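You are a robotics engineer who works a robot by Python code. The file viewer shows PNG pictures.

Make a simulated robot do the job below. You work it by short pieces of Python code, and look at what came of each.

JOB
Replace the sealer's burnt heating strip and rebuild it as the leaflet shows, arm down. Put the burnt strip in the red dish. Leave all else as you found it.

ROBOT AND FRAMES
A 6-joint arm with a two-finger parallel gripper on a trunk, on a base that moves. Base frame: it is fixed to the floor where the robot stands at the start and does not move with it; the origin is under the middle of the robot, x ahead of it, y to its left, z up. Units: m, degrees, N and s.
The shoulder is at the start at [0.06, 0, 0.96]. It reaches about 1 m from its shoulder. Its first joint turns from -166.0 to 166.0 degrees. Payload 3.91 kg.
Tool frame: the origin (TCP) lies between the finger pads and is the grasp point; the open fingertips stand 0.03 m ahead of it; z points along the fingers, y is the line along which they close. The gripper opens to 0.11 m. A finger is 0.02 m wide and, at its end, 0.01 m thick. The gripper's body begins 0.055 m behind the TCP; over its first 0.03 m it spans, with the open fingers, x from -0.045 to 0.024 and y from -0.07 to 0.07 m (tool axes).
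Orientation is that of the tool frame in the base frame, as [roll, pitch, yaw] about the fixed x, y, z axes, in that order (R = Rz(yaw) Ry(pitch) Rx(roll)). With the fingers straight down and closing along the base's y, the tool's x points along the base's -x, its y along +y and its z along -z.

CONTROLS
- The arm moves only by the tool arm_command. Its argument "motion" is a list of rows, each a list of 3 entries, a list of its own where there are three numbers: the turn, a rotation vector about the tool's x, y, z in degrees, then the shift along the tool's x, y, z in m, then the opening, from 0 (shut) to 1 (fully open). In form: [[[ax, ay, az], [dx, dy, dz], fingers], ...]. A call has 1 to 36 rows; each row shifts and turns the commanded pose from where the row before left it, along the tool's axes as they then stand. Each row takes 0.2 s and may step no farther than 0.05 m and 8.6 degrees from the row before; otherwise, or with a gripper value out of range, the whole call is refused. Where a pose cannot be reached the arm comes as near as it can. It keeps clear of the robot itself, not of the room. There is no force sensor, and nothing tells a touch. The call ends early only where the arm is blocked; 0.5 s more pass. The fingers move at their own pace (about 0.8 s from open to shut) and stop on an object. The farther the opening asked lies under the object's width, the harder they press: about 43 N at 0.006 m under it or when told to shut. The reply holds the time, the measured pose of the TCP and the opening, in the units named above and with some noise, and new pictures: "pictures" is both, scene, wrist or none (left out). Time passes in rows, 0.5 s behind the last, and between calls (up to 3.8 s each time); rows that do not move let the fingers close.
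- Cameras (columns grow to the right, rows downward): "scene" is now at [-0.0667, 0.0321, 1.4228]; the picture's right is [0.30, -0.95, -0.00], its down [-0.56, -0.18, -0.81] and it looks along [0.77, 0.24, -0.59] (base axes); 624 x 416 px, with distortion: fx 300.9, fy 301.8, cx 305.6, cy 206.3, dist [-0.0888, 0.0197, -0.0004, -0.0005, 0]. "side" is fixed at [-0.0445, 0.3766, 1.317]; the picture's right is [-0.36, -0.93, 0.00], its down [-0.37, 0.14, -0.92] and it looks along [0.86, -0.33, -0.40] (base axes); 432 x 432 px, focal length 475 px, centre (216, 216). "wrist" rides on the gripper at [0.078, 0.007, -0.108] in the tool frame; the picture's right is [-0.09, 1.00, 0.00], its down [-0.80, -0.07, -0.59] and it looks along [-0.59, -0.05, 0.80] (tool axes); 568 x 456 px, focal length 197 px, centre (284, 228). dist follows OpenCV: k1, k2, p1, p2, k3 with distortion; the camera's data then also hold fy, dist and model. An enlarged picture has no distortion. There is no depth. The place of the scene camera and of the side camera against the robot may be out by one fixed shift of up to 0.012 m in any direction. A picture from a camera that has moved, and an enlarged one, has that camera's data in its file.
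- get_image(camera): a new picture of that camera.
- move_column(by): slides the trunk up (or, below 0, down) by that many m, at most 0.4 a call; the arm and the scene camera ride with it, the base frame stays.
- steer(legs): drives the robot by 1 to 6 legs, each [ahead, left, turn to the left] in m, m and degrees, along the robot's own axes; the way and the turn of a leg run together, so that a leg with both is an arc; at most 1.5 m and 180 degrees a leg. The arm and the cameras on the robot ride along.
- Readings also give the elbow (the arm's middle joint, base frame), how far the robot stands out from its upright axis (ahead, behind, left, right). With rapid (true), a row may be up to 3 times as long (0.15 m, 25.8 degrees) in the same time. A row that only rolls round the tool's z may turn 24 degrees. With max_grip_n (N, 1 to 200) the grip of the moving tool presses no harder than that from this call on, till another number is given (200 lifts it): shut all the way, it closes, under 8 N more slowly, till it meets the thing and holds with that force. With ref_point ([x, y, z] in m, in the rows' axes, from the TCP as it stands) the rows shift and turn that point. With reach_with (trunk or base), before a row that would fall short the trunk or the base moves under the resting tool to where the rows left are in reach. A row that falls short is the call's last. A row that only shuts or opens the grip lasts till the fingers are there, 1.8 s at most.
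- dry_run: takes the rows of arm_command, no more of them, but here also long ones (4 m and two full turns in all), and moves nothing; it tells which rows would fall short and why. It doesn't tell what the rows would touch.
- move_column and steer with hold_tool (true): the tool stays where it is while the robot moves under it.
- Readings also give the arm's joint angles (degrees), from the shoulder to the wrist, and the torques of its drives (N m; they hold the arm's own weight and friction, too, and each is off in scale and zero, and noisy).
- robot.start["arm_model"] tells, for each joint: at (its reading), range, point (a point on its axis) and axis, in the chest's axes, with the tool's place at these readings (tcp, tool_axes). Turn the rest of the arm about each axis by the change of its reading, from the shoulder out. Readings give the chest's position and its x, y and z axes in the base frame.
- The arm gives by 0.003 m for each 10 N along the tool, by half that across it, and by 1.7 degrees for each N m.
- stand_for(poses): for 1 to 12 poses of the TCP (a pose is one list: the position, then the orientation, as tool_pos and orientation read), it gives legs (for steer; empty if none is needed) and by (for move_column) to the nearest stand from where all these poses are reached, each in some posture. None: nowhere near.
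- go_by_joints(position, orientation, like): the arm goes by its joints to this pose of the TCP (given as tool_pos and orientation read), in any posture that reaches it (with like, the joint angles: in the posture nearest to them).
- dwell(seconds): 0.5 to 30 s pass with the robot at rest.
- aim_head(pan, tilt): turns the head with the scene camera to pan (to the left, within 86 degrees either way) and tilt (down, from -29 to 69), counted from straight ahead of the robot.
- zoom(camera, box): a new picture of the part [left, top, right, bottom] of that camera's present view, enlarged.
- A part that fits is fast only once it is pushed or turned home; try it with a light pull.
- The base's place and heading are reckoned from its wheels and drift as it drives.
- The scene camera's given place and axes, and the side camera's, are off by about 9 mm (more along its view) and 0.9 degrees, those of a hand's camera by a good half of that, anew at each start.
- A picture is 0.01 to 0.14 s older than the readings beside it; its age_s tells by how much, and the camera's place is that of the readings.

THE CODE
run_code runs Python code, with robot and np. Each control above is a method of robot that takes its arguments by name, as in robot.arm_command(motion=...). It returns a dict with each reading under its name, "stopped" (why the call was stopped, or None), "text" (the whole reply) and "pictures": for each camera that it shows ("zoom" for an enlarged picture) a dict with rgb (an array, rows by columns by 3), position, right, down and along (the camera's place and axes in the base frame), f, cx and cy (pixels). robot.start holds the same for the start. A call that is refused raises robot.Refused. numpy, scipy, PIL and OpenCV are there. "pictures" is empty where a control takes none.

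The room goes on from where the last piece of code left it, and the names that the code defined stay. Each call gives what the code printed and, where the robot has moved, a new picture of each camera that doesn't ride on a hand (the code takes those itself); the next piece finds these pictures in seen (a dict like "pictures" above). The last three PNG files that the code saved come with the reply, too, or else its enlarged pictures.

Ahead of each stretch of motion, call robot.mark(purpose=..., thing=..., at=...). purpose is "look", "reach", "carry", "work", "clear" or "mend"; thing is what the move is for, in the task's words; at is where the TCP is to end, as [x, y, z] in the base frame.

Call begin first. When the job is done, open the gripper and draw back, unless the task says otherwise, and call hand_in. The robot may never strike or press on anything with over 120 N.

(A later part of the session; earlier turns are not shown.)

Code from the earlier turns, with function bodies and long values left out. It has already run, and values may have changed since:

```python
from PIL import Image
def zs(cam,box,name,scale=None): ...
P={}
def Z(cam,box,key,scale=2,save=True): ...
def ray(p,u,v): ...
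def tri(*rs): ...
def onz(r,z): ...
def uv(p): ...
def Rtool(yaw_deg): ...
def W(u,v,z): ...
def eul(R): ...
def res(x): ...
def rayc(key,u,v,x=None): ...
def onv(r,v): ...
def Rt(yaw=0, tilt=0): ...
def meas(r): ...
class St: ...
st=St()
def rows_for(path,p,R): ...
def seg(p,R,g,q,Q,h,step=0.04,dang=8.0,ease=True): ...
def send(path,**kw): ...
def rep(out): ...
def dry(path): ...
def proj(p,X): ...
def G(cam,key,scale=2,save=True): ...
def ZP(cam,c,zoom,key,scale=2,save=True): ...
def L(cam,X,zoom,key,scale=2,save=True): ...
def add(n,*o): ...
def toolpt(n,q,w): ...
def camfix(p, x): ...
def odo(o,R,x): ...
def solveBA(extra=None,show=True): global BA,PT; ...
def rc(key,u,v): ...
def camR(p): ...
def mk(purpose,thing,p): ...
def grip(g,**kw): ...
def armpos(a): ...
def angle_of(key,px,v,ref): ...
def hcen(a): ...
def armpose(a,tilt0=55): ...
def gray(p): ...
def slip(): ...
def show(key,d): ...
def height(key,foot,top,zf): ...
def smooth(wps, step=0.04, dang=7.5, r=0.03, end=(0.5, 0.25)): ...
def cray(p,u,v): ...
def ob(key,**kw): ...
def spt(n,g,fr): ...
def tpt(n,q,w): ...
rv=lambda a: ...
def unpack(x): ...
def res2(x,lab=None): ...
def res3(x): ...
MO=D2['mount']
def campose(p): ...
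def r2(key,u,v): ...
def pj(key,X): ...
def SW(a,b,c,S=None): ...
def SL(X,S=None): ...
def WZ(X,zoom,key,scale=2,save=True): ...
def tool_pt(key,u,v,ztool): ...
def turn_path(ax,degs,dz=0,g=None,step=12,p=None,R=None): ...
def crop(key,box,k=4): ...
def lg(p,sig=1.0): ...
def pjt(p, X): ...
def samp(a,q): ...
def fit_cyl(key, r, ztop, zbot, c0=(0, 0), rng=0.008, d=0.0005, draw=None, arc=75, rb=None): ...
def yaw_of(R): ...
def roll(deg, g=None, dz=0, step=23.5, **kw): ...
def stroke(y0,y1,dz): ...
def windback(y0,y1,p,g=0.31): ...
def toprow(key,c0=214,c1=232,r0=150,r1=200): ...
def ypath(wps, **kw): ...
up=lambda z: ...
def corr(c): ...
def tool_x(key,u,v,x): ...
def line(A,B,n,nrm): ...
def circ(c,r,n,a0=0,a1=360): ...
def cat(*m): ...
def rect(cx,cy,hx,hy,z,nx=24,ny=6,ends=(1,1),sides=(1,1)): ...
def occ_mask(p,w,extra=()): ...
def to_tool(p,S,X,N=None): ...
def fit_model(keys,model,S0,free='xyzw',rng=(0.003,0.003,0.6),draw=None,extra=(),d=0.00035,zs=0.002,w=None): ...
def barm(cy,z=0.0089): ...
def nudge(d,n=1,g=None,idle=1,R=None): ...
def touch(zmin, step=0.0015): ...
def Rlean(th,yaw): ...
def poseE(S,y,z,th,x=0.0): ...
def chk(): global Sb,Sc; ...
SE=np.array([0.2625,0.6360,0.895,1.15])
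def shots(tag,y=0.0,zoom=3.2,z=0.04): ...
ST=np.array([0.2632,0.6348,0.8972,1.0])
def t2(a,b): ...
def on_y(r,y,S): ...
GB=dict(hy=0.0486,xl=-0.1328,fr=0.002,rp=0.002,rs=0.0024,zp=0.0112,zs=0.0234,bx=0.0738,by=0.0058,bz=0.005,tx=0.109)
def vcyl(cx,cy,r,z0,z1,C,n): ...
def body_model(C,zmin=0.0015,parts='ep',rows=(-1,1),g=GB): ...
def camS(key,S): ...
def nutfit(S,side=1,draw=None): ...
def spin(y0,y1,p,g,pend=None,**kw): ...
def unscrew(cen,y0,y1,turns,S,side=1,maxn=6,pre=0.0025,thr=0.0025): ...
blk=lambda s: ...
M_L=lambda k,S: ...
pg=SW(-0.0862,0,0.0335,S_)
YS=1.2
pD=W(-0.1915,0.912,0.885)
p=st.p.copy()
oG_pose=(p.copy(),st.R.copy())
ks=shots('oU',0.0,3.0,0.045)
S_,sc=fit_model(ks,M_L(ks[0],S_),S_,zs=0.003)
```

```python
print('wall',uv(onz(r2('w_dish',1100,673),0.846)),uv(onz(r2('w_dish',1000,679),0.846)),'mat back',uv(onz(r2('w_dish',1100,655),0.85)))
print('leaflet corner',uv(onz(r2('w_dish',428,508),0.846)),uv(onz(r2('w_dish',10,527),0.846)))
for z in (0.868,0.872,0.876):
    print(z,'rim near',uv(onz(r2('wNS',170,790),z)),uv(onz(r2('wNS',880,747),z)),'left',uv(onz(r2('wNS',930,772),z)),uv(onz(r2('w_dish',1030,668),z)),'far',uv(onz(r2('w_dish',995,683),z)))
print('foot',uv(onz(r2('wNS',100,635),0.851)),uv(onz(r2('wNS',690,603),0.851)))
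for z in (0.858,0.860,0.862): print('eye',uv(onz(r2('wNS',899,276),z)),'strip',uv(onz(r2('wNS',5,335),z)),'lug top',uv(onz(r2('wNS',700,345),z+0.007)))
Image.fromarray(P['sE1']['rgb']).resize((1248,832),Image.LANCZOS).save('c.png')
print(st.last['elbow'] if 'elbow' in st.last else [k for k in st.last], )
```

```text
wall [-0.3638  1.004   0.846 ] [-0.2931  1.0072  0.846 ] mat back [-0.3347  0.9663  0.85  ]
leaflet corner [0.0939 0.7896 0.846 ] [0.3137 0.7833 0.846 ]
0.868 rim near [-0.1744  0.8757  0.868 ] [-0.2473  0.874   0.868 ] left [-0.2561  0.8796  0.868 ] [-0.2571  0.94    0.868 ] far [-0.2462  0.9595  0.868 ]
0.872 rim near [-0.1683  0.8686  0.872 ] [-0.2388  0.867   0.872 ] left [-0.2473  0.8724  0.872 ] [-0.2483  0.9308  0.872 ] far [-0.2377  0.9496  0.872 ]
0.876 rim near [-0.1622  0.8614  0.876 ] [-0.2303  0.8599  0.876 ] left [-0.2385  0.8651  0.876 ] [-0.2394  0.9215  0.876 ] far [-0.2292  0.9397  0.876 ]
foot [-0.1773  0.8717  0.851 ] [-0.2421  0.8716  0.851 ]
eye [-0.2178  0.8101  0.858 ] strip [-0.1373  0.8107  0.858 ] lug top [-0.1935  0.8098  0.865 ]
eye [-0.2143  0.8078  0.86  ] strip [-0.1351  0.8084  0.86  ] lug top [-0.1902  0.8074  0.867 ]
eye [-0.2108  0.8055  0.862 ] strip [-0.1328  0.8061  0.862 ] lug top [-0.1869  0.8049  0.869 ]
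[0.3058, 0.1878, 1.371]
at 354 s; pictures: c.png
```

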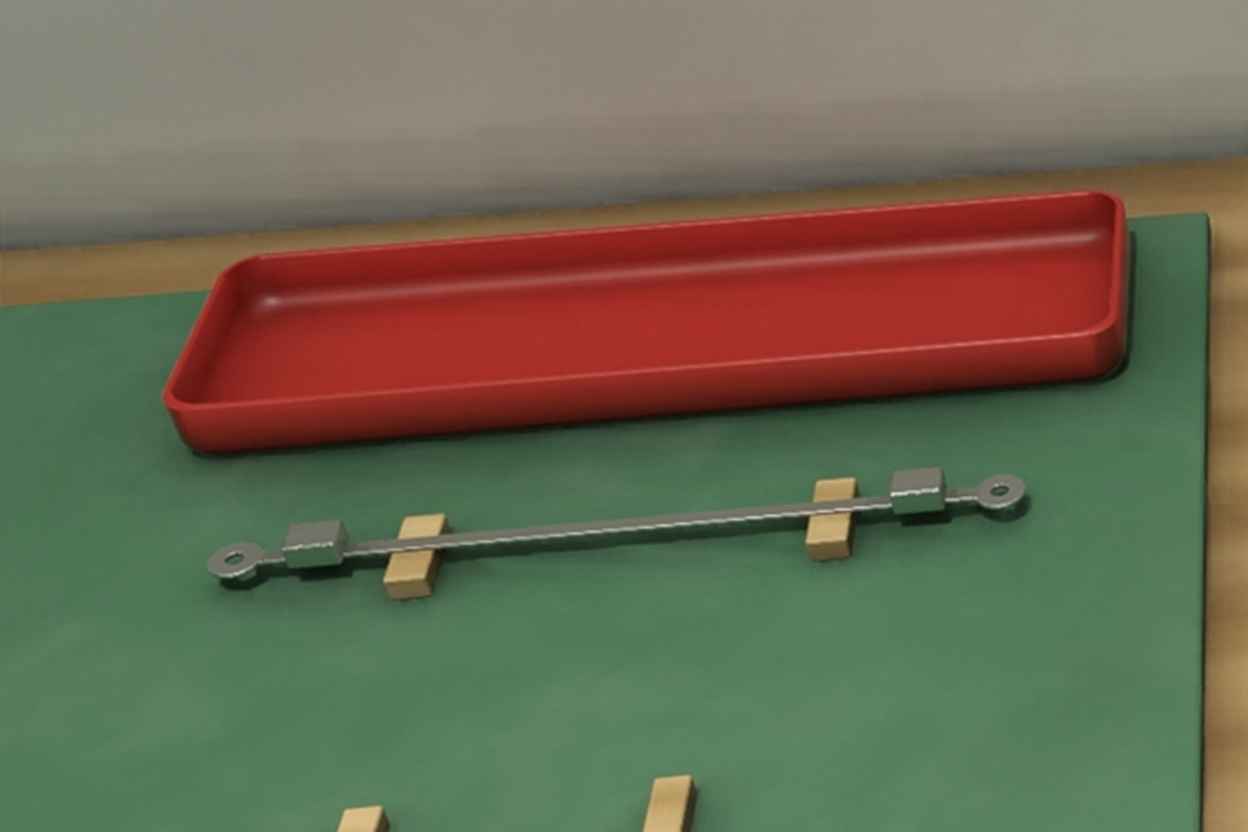

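```python
pD=W(-0.192,0.907,0.884)
mk('carry','burnt heating strip',pD)
st.yaw=YS
path=ypath([(W(0.165,0.635,0.972),YS,0),(W(-0.15,0.69,0.962),0,0),(W(-0.192,0.907,0.935),0,0),(W(-0.192,0.907,0.893),0,0)],r=[0.012,0.09,0.025])
path+=[path[-1]]
print(len(path)); print(dry(path))
X=np.array([uv(a[0]) for a in path]); print(X.round(3))
```

```text
19
every row is in reach
None
[[ 0.17   0.635  0.965]
 [ 0.149  0.638  0.972]
 [ 0.116  0.644  0.97 ]
 [ 0.079  0.65   0.969]
 [ 0.042  0.656  0.968]
 [ 0.005  0.663  0.967]
 [-0.032  0.669  0.966]
 [-0.069  0.676  0.965]
 [-0.104  0.688  0.963]
 [-0.134  0.71   0.96 ]
 [-0.155  0.741  0.956]
 [-0.167  0.776  0.951]
 [-0.174  0.813  0.947]
 [-0.181  0.849  0.942]
 [-0.188  0.886  0.938]
 [-0.192  0.906  0.921]
 [-0.192  0.907  0.902]
 [-0.192  0.907  0.893]
 [-0.192  0.907  0.893]]
at 354 s; pictures: scene, side
```

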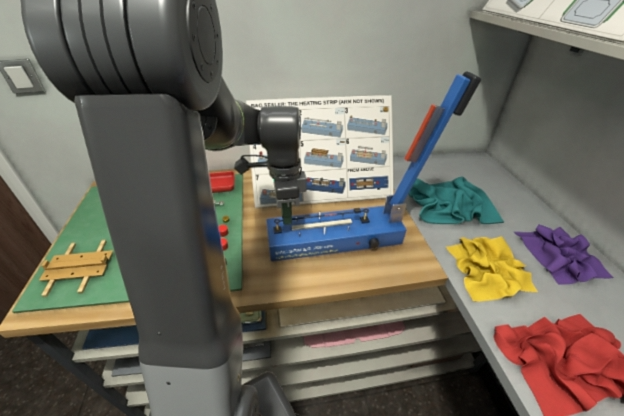

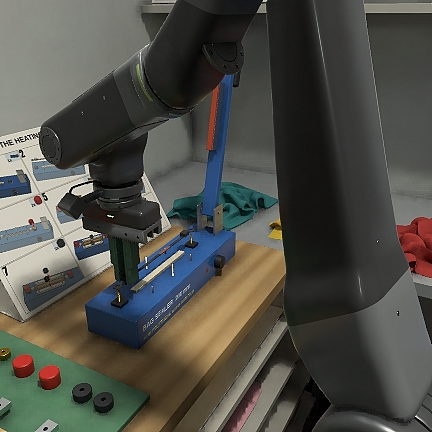

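```python
send(path)
G('wrist','wD1'); L('scene',W(-0.1,0.88,0.87),3.5,'scD1');
```

```text
t 358.9 uvz [-0.1938  0.9069  0.8889] err mm [-1.8 -0.1 -4.1] deg [-0.3  -0.3   0.11] w 0.0111 tq [-0.14, -31.02, 1.0, -9.22, -1.11, -0.07, 0.01] chest 0.9603
at 359 s; pictures: scene, side, wD1.png, scD1.png
```

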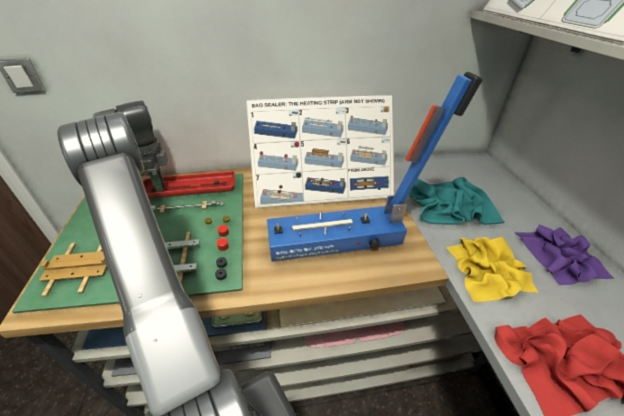

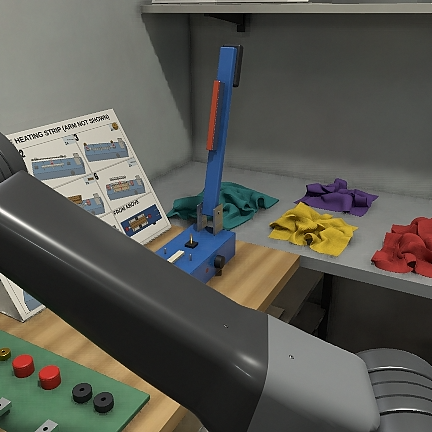

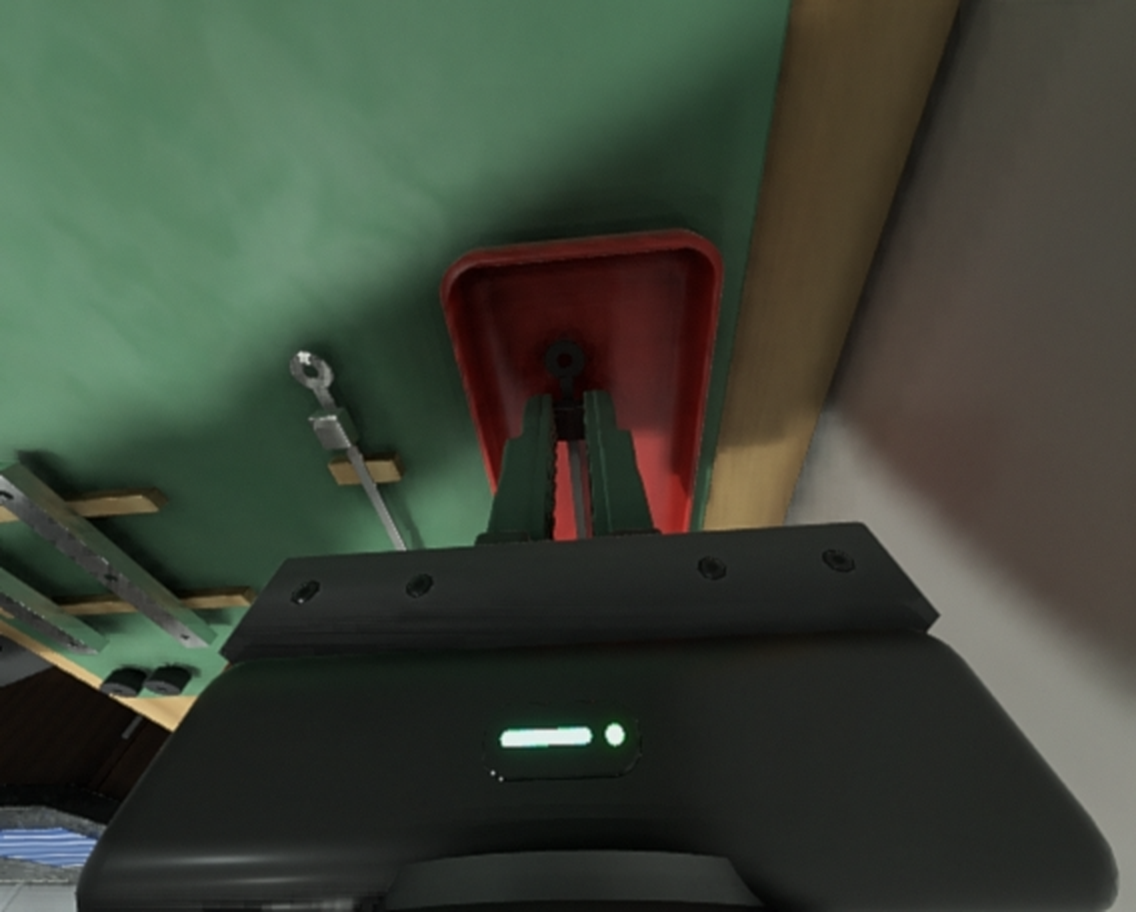

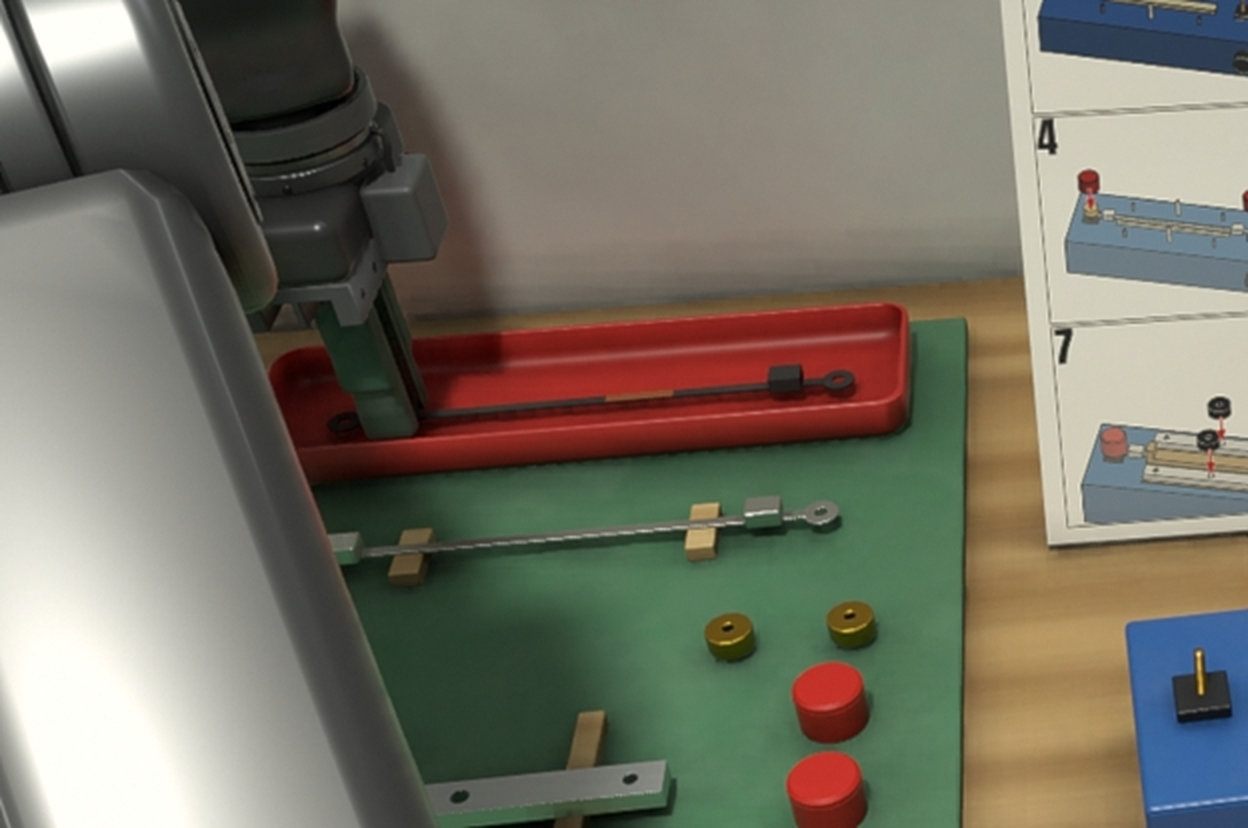

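```python
nudge(up(-0.003),idle=0)
print(touch(0.886)); print(uv(st.p))
WZ(W(-0.195,0.809,0.862),6,'wN2'); L('scene',W(-0.06,0.86,0.86),6,'scD2');
```

```text
t 359.6 uvz [-0.1943  0.9074  0.8875] err mm [-2.3  0.4 -2.5] deg [-0.3  -0.3   0.11] w 0.0111 tq [-0.26, -30.98, 0.99, -9.37, -1.16, -0.02, 0.04] chest 0.9603
t 360.0 uvz [-0.1951  0.9071  0.8869] err mm [-3.1  0.1 -1.6] deg [-0.3  -0.3   0.11] w 0.0111 tq [-0.45, -30.49, 0.93, -9.21, -1.14, -0.08, 0.05] chest 0.9603
t 360.7 uvz [-0.1935  0.9075  0.8854] err mm [-1.5  0.5 -1.6] deg [-0.3  -0.3   0.11] w 0.0111 tq [-0.24, -30.73, 1.09, -9.41, -1.12, -0.06, 0.04] chest 0.9603
False
[-0.192  0.907  0.887]
at 361 s; pictures: scene, side, wN2.png, scD2.png
```

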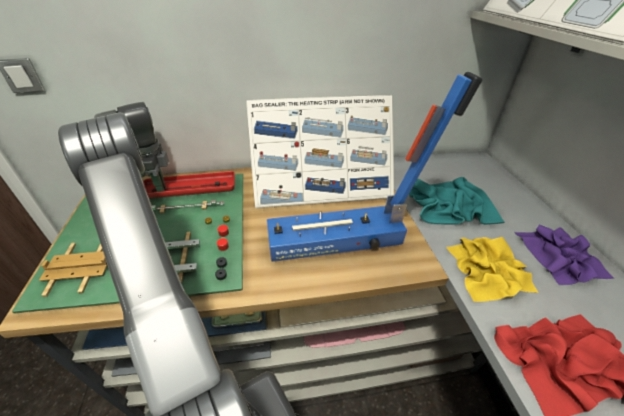

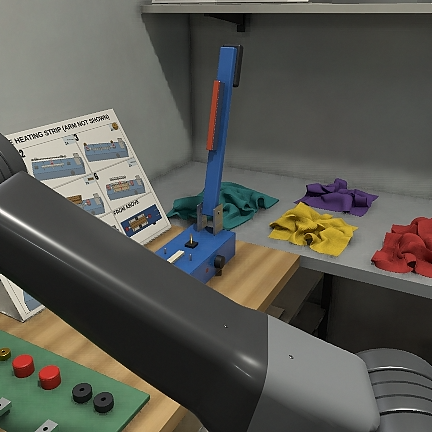

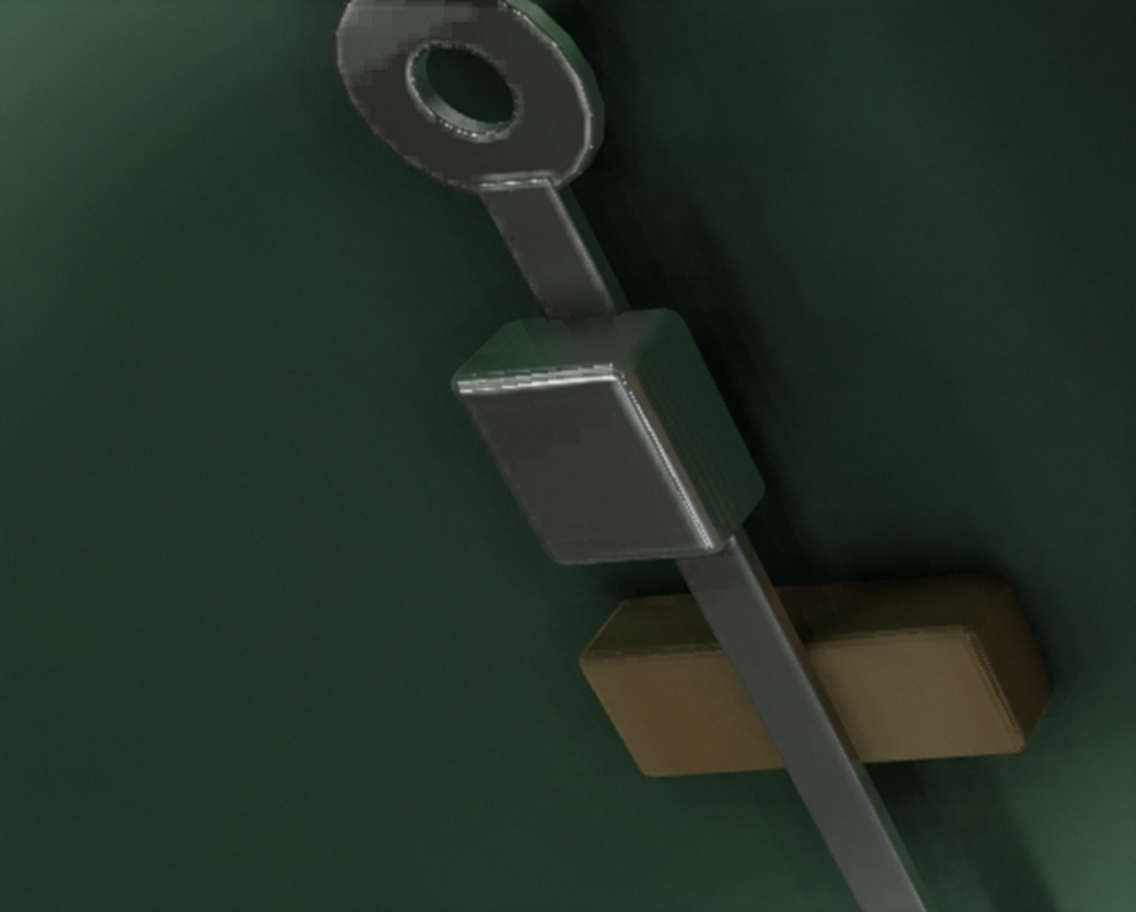

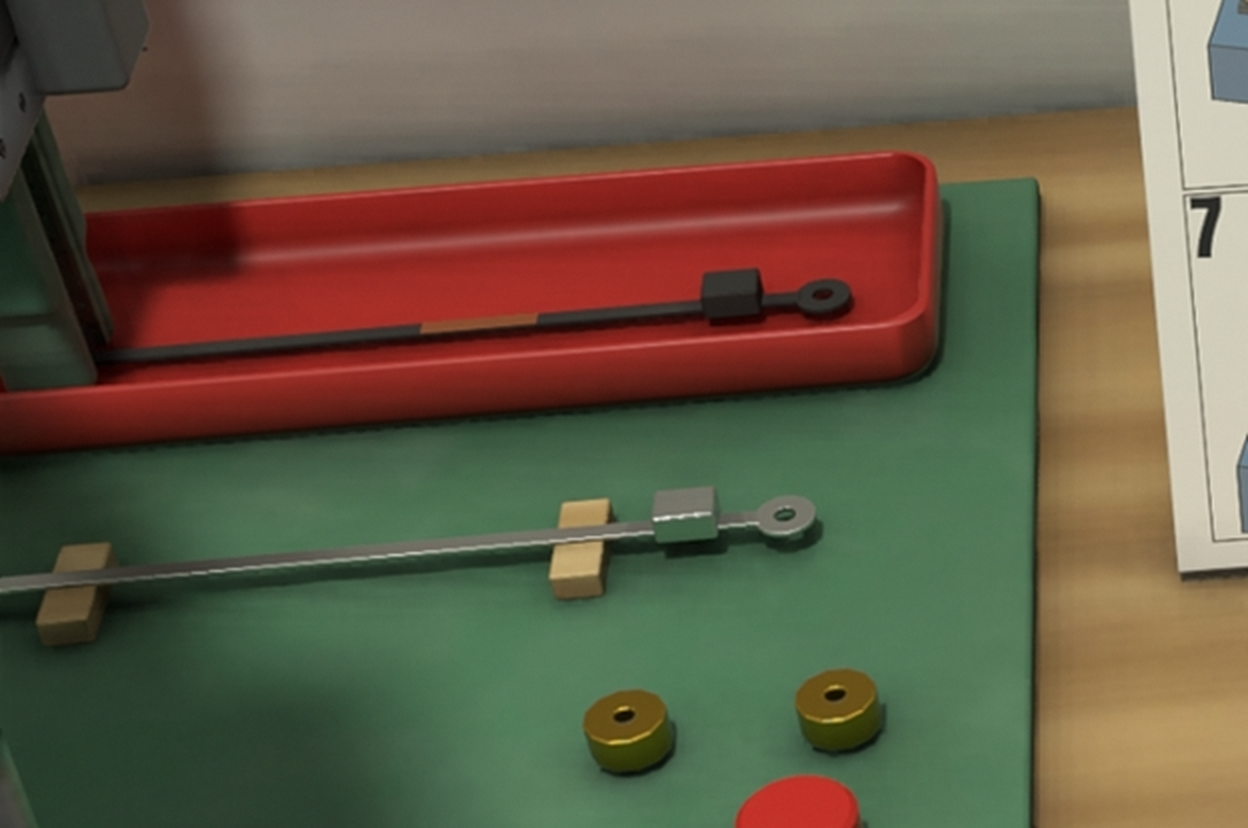

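```python
x,e=tri(r2('wNS',899,275),r2('wN2',464,90)); print(uv(x),e)
x2,e=tri(r2('wNS',590,389),r2('wN2',722,548)); print('lug corner',uv(x2),e)
nudge(up(-0.0018),idle=0)
mk('clear','burnt heating strip',st.p)
grip(0.24)
WZ(st.p+st.R@np.array([0.008,0,0.028]),3,'wD3');
```

```text
[-0.2188  0.8108  0.8573] [0.0001, 0.0001]
lug corner [-0.1884  0.8168  0.8638] [0.0004, 0.0004]
t 361.1 uvz [-0.1951  0.9078  0.8835] err mm [-3.1  0.8 -1.7] deg [-0.3  -0.3   0.11] w 0.0111 tq [-0.47, -30.37, 0.94, -9.26, -1.14, -0.08, 0.03] chest 0.9603
t 361.9 uvz [-0.1942  0.906   0.8826] err mm [-2.2 -1.  -2.6] deg [-0.4  -0.2   0.11] w 0.026 tq [-0.19, -30.88, 1.09, -9.34, -1.11, 0.02, 0.02] chest 0.9603
at 362 s; pictures: scene, side, wD3.png
```

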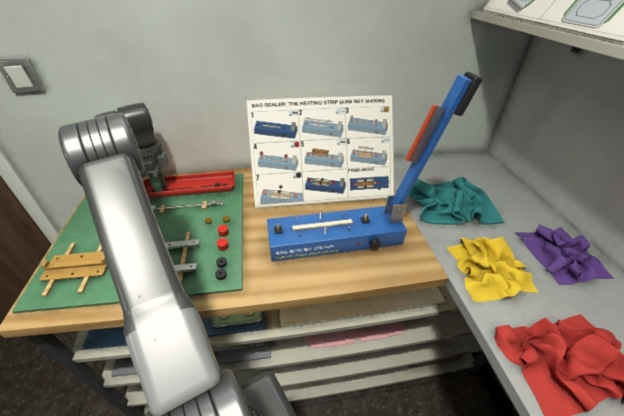

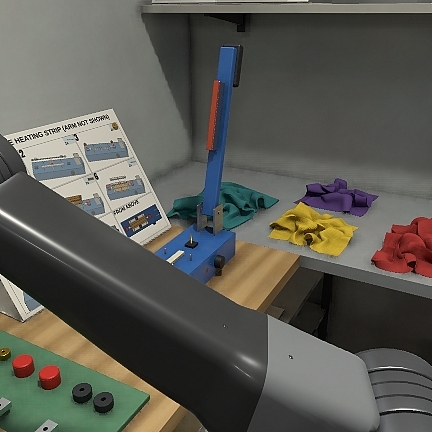

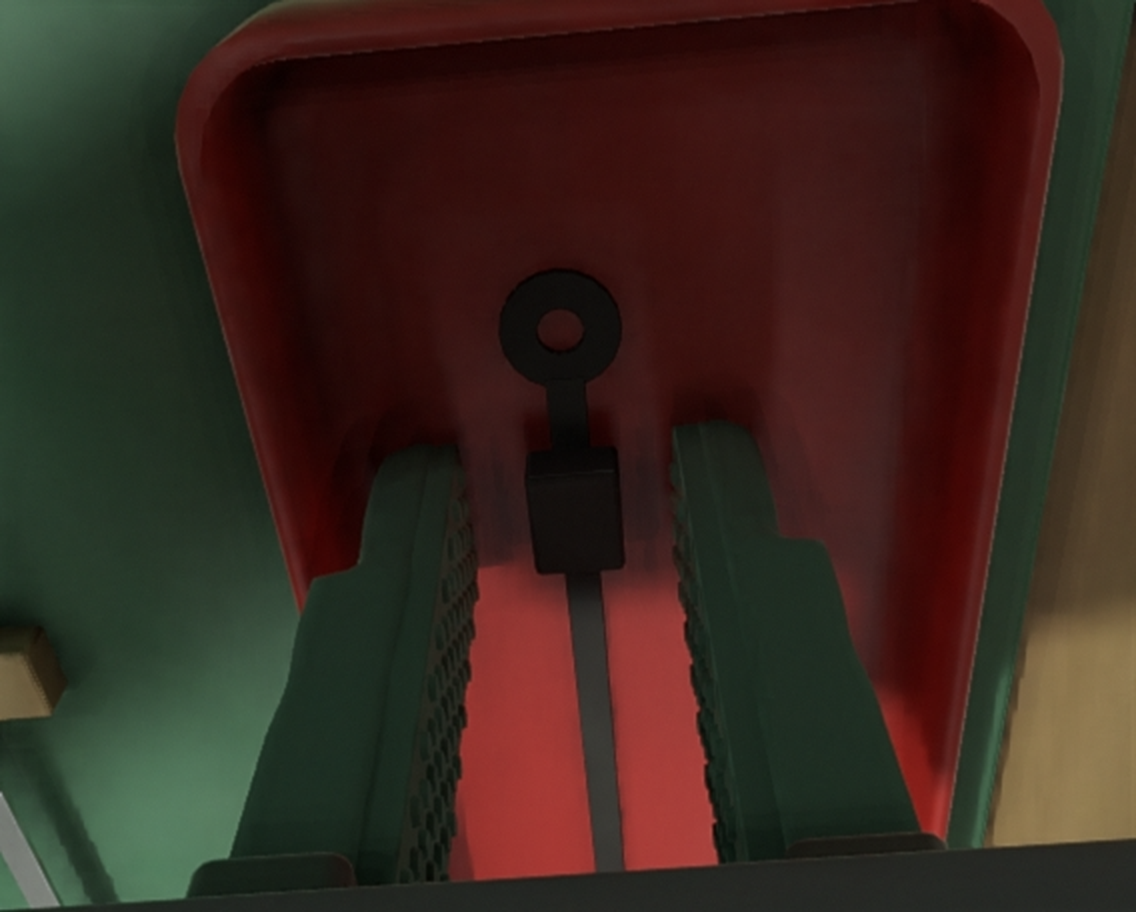

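```python
pg=W(-0.1945,0.811,0.886)
mk('reach','new heating strip',pg)
st.yaw=0
path=ypath([(W(-0.192,0.907,0.922),0,0.24),(W(-0.1945,0.811,0.922),0,0.24),(pg+up(0.015),0,0.24)],r=[0.018,0.015])
path+=[path[-1]]
print(len(path)); send(path)
WZ(st.p+st.R@np.array([-0.005,0,0.042]),3,'nS1'); P['nS1']['w']=st.last['gripper_width']
WZ(st.p+st.R@np.array([0.008,0,0.042]),6,'nS2'); P['nS2']['w']=st.last['gripper_width']
```

```text
8
t 363.9 uvz [-0.196   0.8103  0.8967] err mm [-1.5 -0.7 -4.3] deg [-0.2  -0.2   0.01] w 0.026 tq [-0.14, -26.39, 0.97, -8.77, -1.02, 0.07, -0.02] chest 0.9603
at 364 s; pictures: scene, side, nS1.png, nS2.png
```

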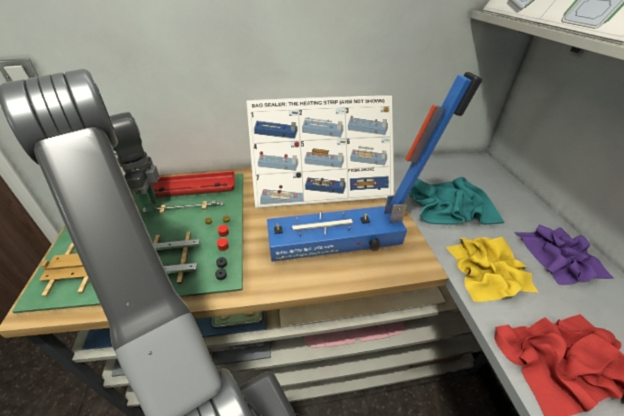

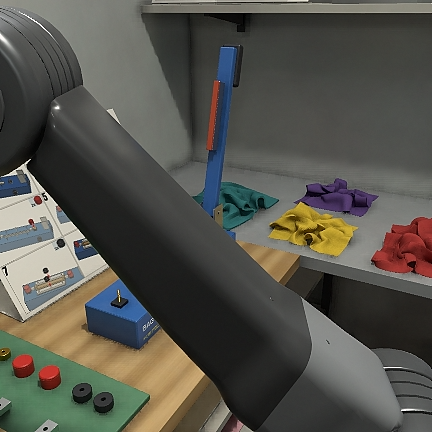

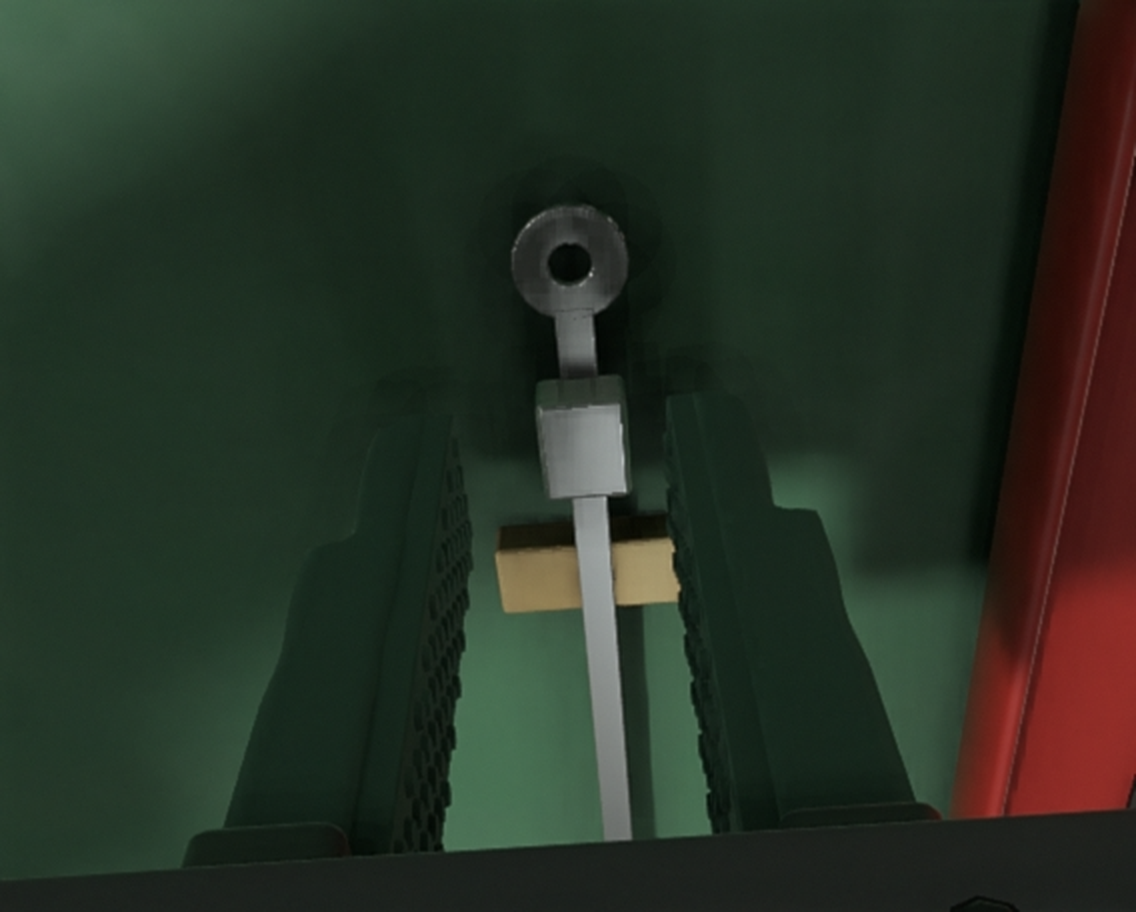

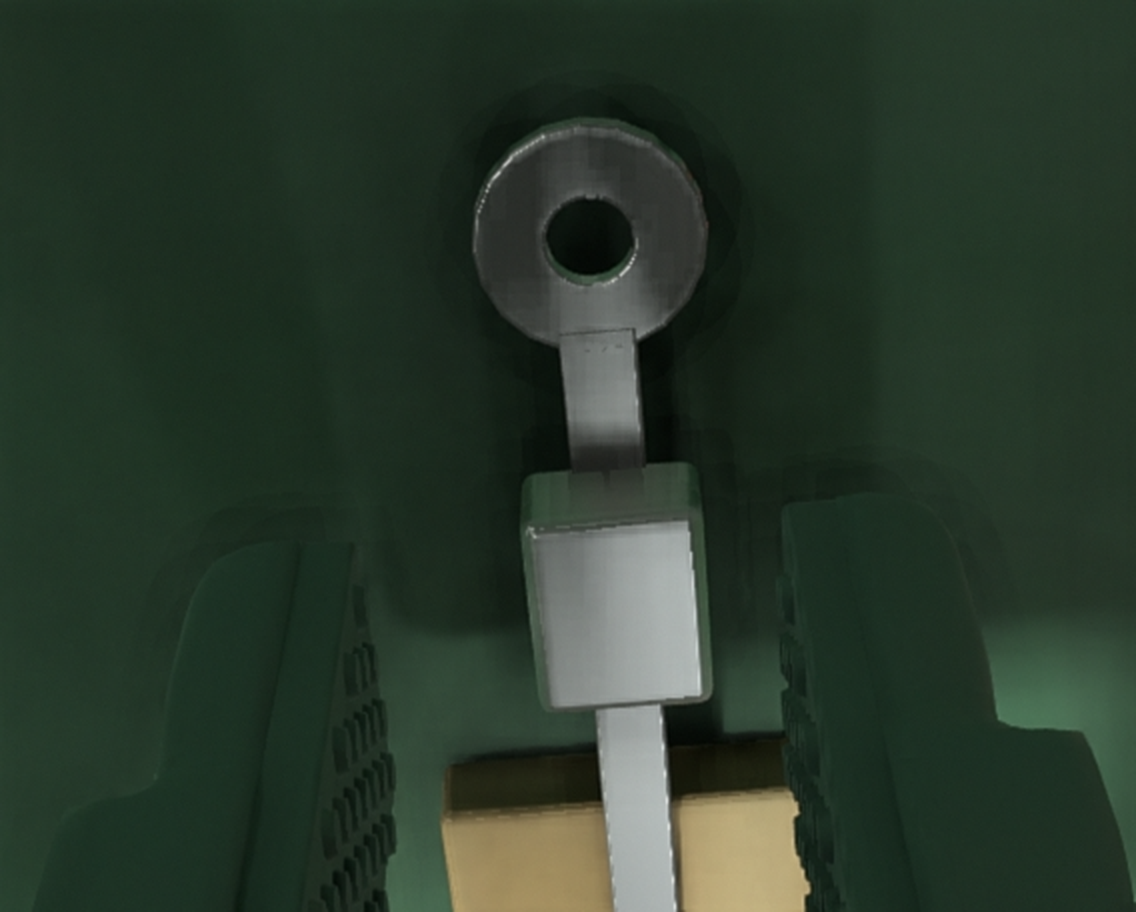

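```python
print(MO)
for k,(a,b,c) in (('oUz',((421,222),(665,210),(543,219))),('nS2',((473,240),(709,230),(591,239)))):
    for z in (0.026,0.028,0.030,0.034,0.036,0.038,0.04):
        A,B,C=[tool_pt(k,*x,z) for x in (a,b,c)]
        print(k,z,'D',round(np.linalg.norm(A-B),5),'c',C)
x,e=tri(r2('wNS',899,275),r2('wN2',464,90),r2('nS2',591,239)); print(uv(x),e,(x-st.mp)@st.R)
x,e=tri(r2('wN2',464,90),r2('nS2',591,239)); print(uv(x),e,(x-st.mp)@st.R)
```

```text
(array([ 0.0791,  0.0059, -0.1055]), array([[-0.0883, -0.8026, -0.5899],
       [ 0.9961, -0.0721, -0.0509],
       [-0.0017, -0.5921,  0.8059]]))
oUz 0.026 D 0.01434 c [0.0245 0.0002 0.026 ]
oUz 0.028 D 0.01455 c [0.0237 0.0001 0.028 ]
oUz 0.03 D 0.01477 c [0.0228 0.     0.03  ]
oUz 0.034 D 0.01521 c [ 0.0212 -0.0002  0.034 ]
oUz 0.036 D 0.01543 c [ 0.0203 -0.0003  0.036 ]
oUz 0.038 D 0.01564 c [ 0.0195 -0.0003  0.038 ]
oUz 0.04 D 0.01586 c [ 0.0187 -0.0004  0.04  ]
nS2 0.026 D 0.01349 c [0.0295 0.0031 0.026 ]
nS2 0.028 D 0.0137 c [0.0288 0.003  0.028 ]
nS2 0.03 D 0.0139 c [0.028 0.003 0.03 ]
nS2 0.034 D 0.01431 c [0.0265 0.0029 0.034 ]
nS2 0.036 D 0.01452 c [0.0257 0.0028 0.036 ]
nS2 0.038 D 0.01472 c [0.025  0.0028 0.038 ]
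nS2 0.04 D 0.01493 c [0.0242 0.0028 0.04  ]
[-0.2185  0.812   0.8578] [0.0014, 0.0007, 0.002] [0.0225 0.0017 0.0389]
[-0.2196  0.8138  0.8613] [0.0007, 0.0007] [0.0236 0.0035 0.0354]
at 364 s; pictures: none, as the robot has not moved
```

```python
A=tool_pt('nS1',569.5,263,0.037); B=tool_pt('nS1',617.5,838,0.037); C=tool_pt('nS1',591,499,0.037); print(A,C,B,np.degrees(np.arctan2(A[1]-B[1],A[0]-B[0])))
A=tool_pt('oUz',543,219,0.028); B=tool_pt('oUz',604,910,0.028); print(A,B,np.degrees(np.arctan2(A[1]-B[1],A[0]-B[0])))
pg=st.p+st.R@np.array([0.0018,0.0025,0.009]); print(uv(pg))
```

```text
[0.0255 0.0027 0.037 ] [-0.0089  0.0028  0.037 ] [-0.0791  0.0024  0.037 ] 0.14150724759326516
[0.0237 0.0001 0.028 ] [-0.0296 -0.0004  0.028 ] 0.5510303954551625
[-0.1963  0.8135  0.892 ]
at 364 s; pictures: none, as the robot has not moved
```

```python
send([(pg+up(0.005),Rt(0),0.24),(pg,Rt(0),0.24),(pg,Rt(0),0.24)])
WZ(st.p+st.R@np.array([0.008,0,0.028]),6,'nS3');
```

```text
t 364.6 uvz [-0.1986  0.8144  0.8892] err mm [-2.3  0.9 -2.8] deg [-0.2  -0.2   0.01] w 0.026 tq [-0.22, -26.09, 1.02, -8.85, -1.07, 0.06, 0.01] chest 0.9603
at 365 s; pictures: scene, side, nS3.png
```

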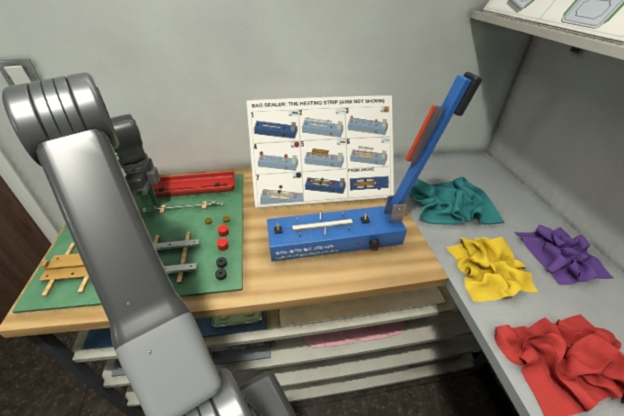

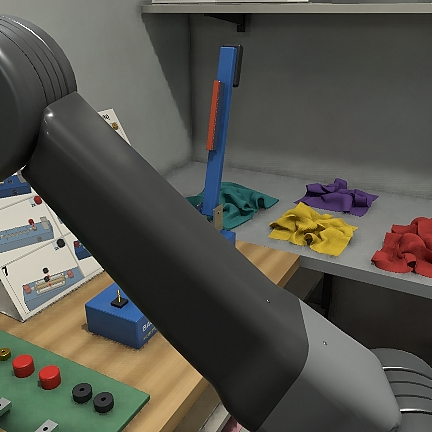

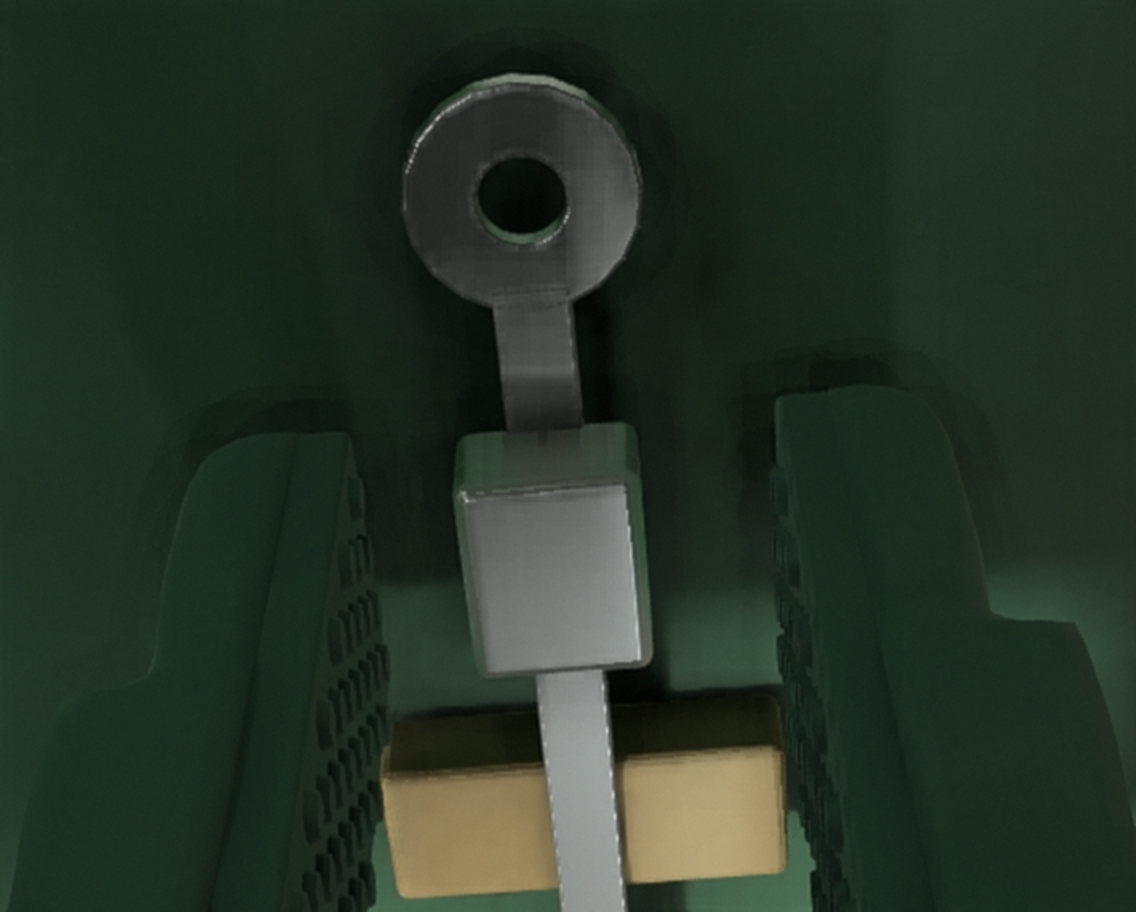

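```python
pg=st.p+st.R@np.array([0.0004,-0.0011,0.0025])
send([(pg,Rt(0),0.24),(pg,Rt(0),0.24),(pg,Rt(0),0)],max_grip_n=25)
WZ(st.p+st.R@np.array([0.008,0,0.028]),6,'nS4');L('scene',W(-0.06,0.82,0.86),6,'scN4');
```

```text
t 366.6 uvz [-0.1979  0.8122  0.8866] err mm [-1.2 -0.2 -2.9] deg [-0.1  -0.3   0.01] w 0.0109 tq [0.51, -27.29, 0.93, -8.49, -0.99, -0.11, -0.03] chest 0.9603
at 367 s; pictures: scene, side, nS4.png, scN4.png
```

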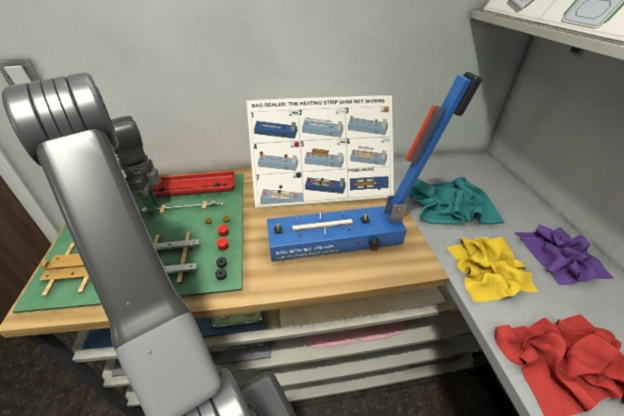

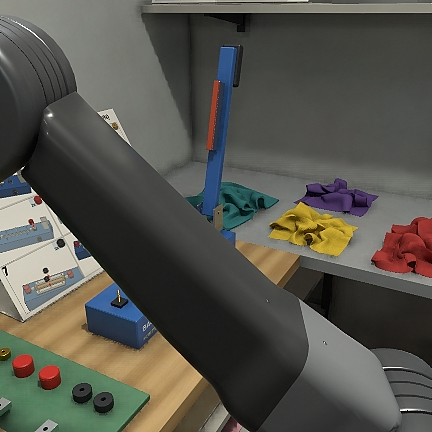

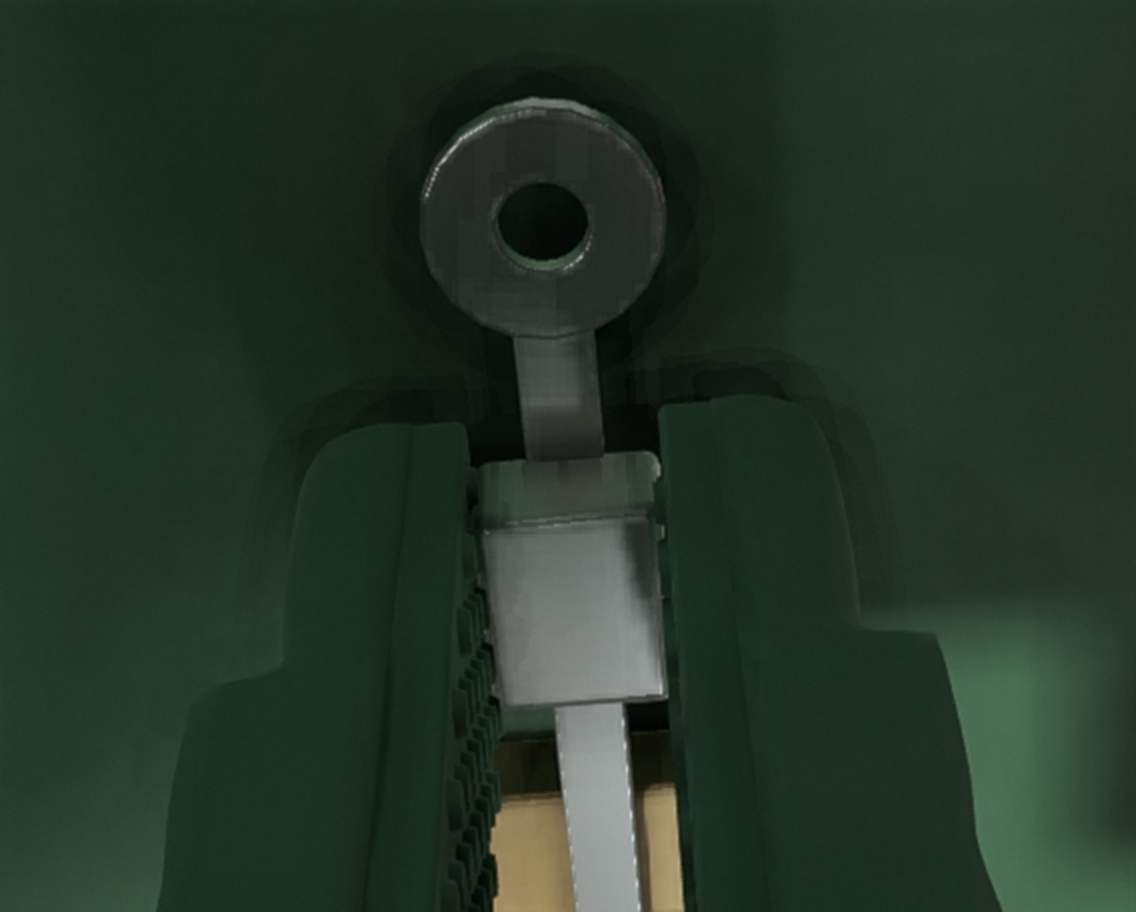

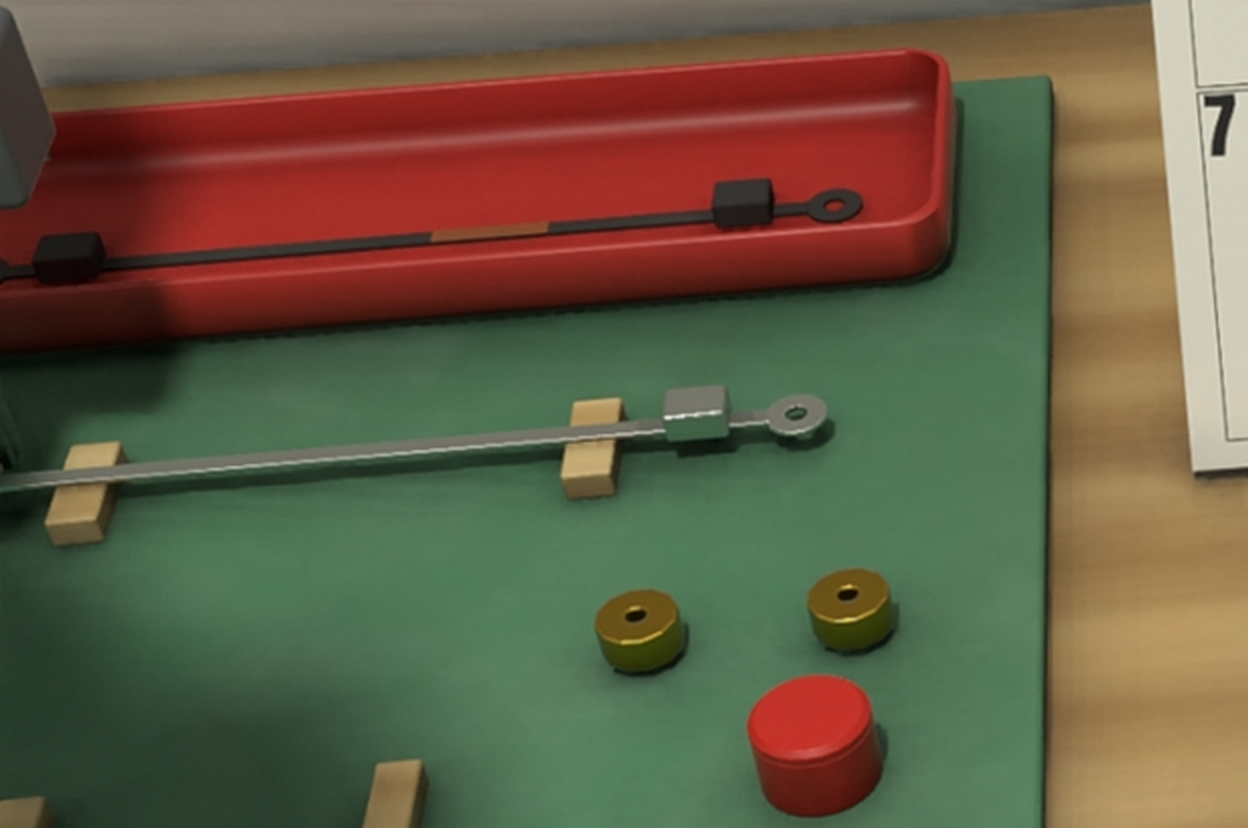

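```python
pS=oG_pose[0]
mk('carry','new heating strip',pS)
st.yaw=0
path=ypath([(st.p+up(0.05),0,0),(W(-0.15,0.70,0.972),0.4,0),(pS+up(0.046),YS,0),(pS+up(0.028),YS,0)],r=[0.025,0.07,0.014])
path+=[path[-1]]
X=np.array([uv(a[0]) for a in path]); print(X.round(3))
send(path)
WZ(st.p+st.R@np.array([0.008,0,0.028]),6,'nU1');
L('side',SW(0.1,0,0.02),6,'sdR3');L('scene',SW(0.1,0,0.02),6,'scR3');
```

```text
[[-0.197  0.812  0.901]
 [-0.196  0.811  0.924]
 [-0.187  0.79   0.946]
 [-0.173  0.756  0.956]
 [-0.154  0.725  0.965]
 [-0.124  0.702  0.97 ]
 [-0.089  0.688  0.973]
 [-0.052  0.68   0.973]
 [-0.015  0.673  0.973]
 [ 0.023  0.666  0.974]
 [ 0.06   0.658  0.974]
 [ 0.097  0.651  0.975]
 [ 0.135  0.643  0.975]
 [ 0.162  0.638  0.975]
 [ 0.177  0.635  0.967]
 [ 0.177  0.635  0.958]
 [ 0.177  0.635  0.958]]
t 370.8 uvz [0.1756 0.6338 0.9579] err mm [-1.4 -0.9  0.4] deg [ 0.   -0.1  -0.19] w 0.0108 tq [-0.71, -15.5, 0.94, -8.06, -1.07, 0.04, 0.07] chest 0.9602
at 371 s; pictures: scene, side, nU1.png, sdR3.png, scR3.png
```

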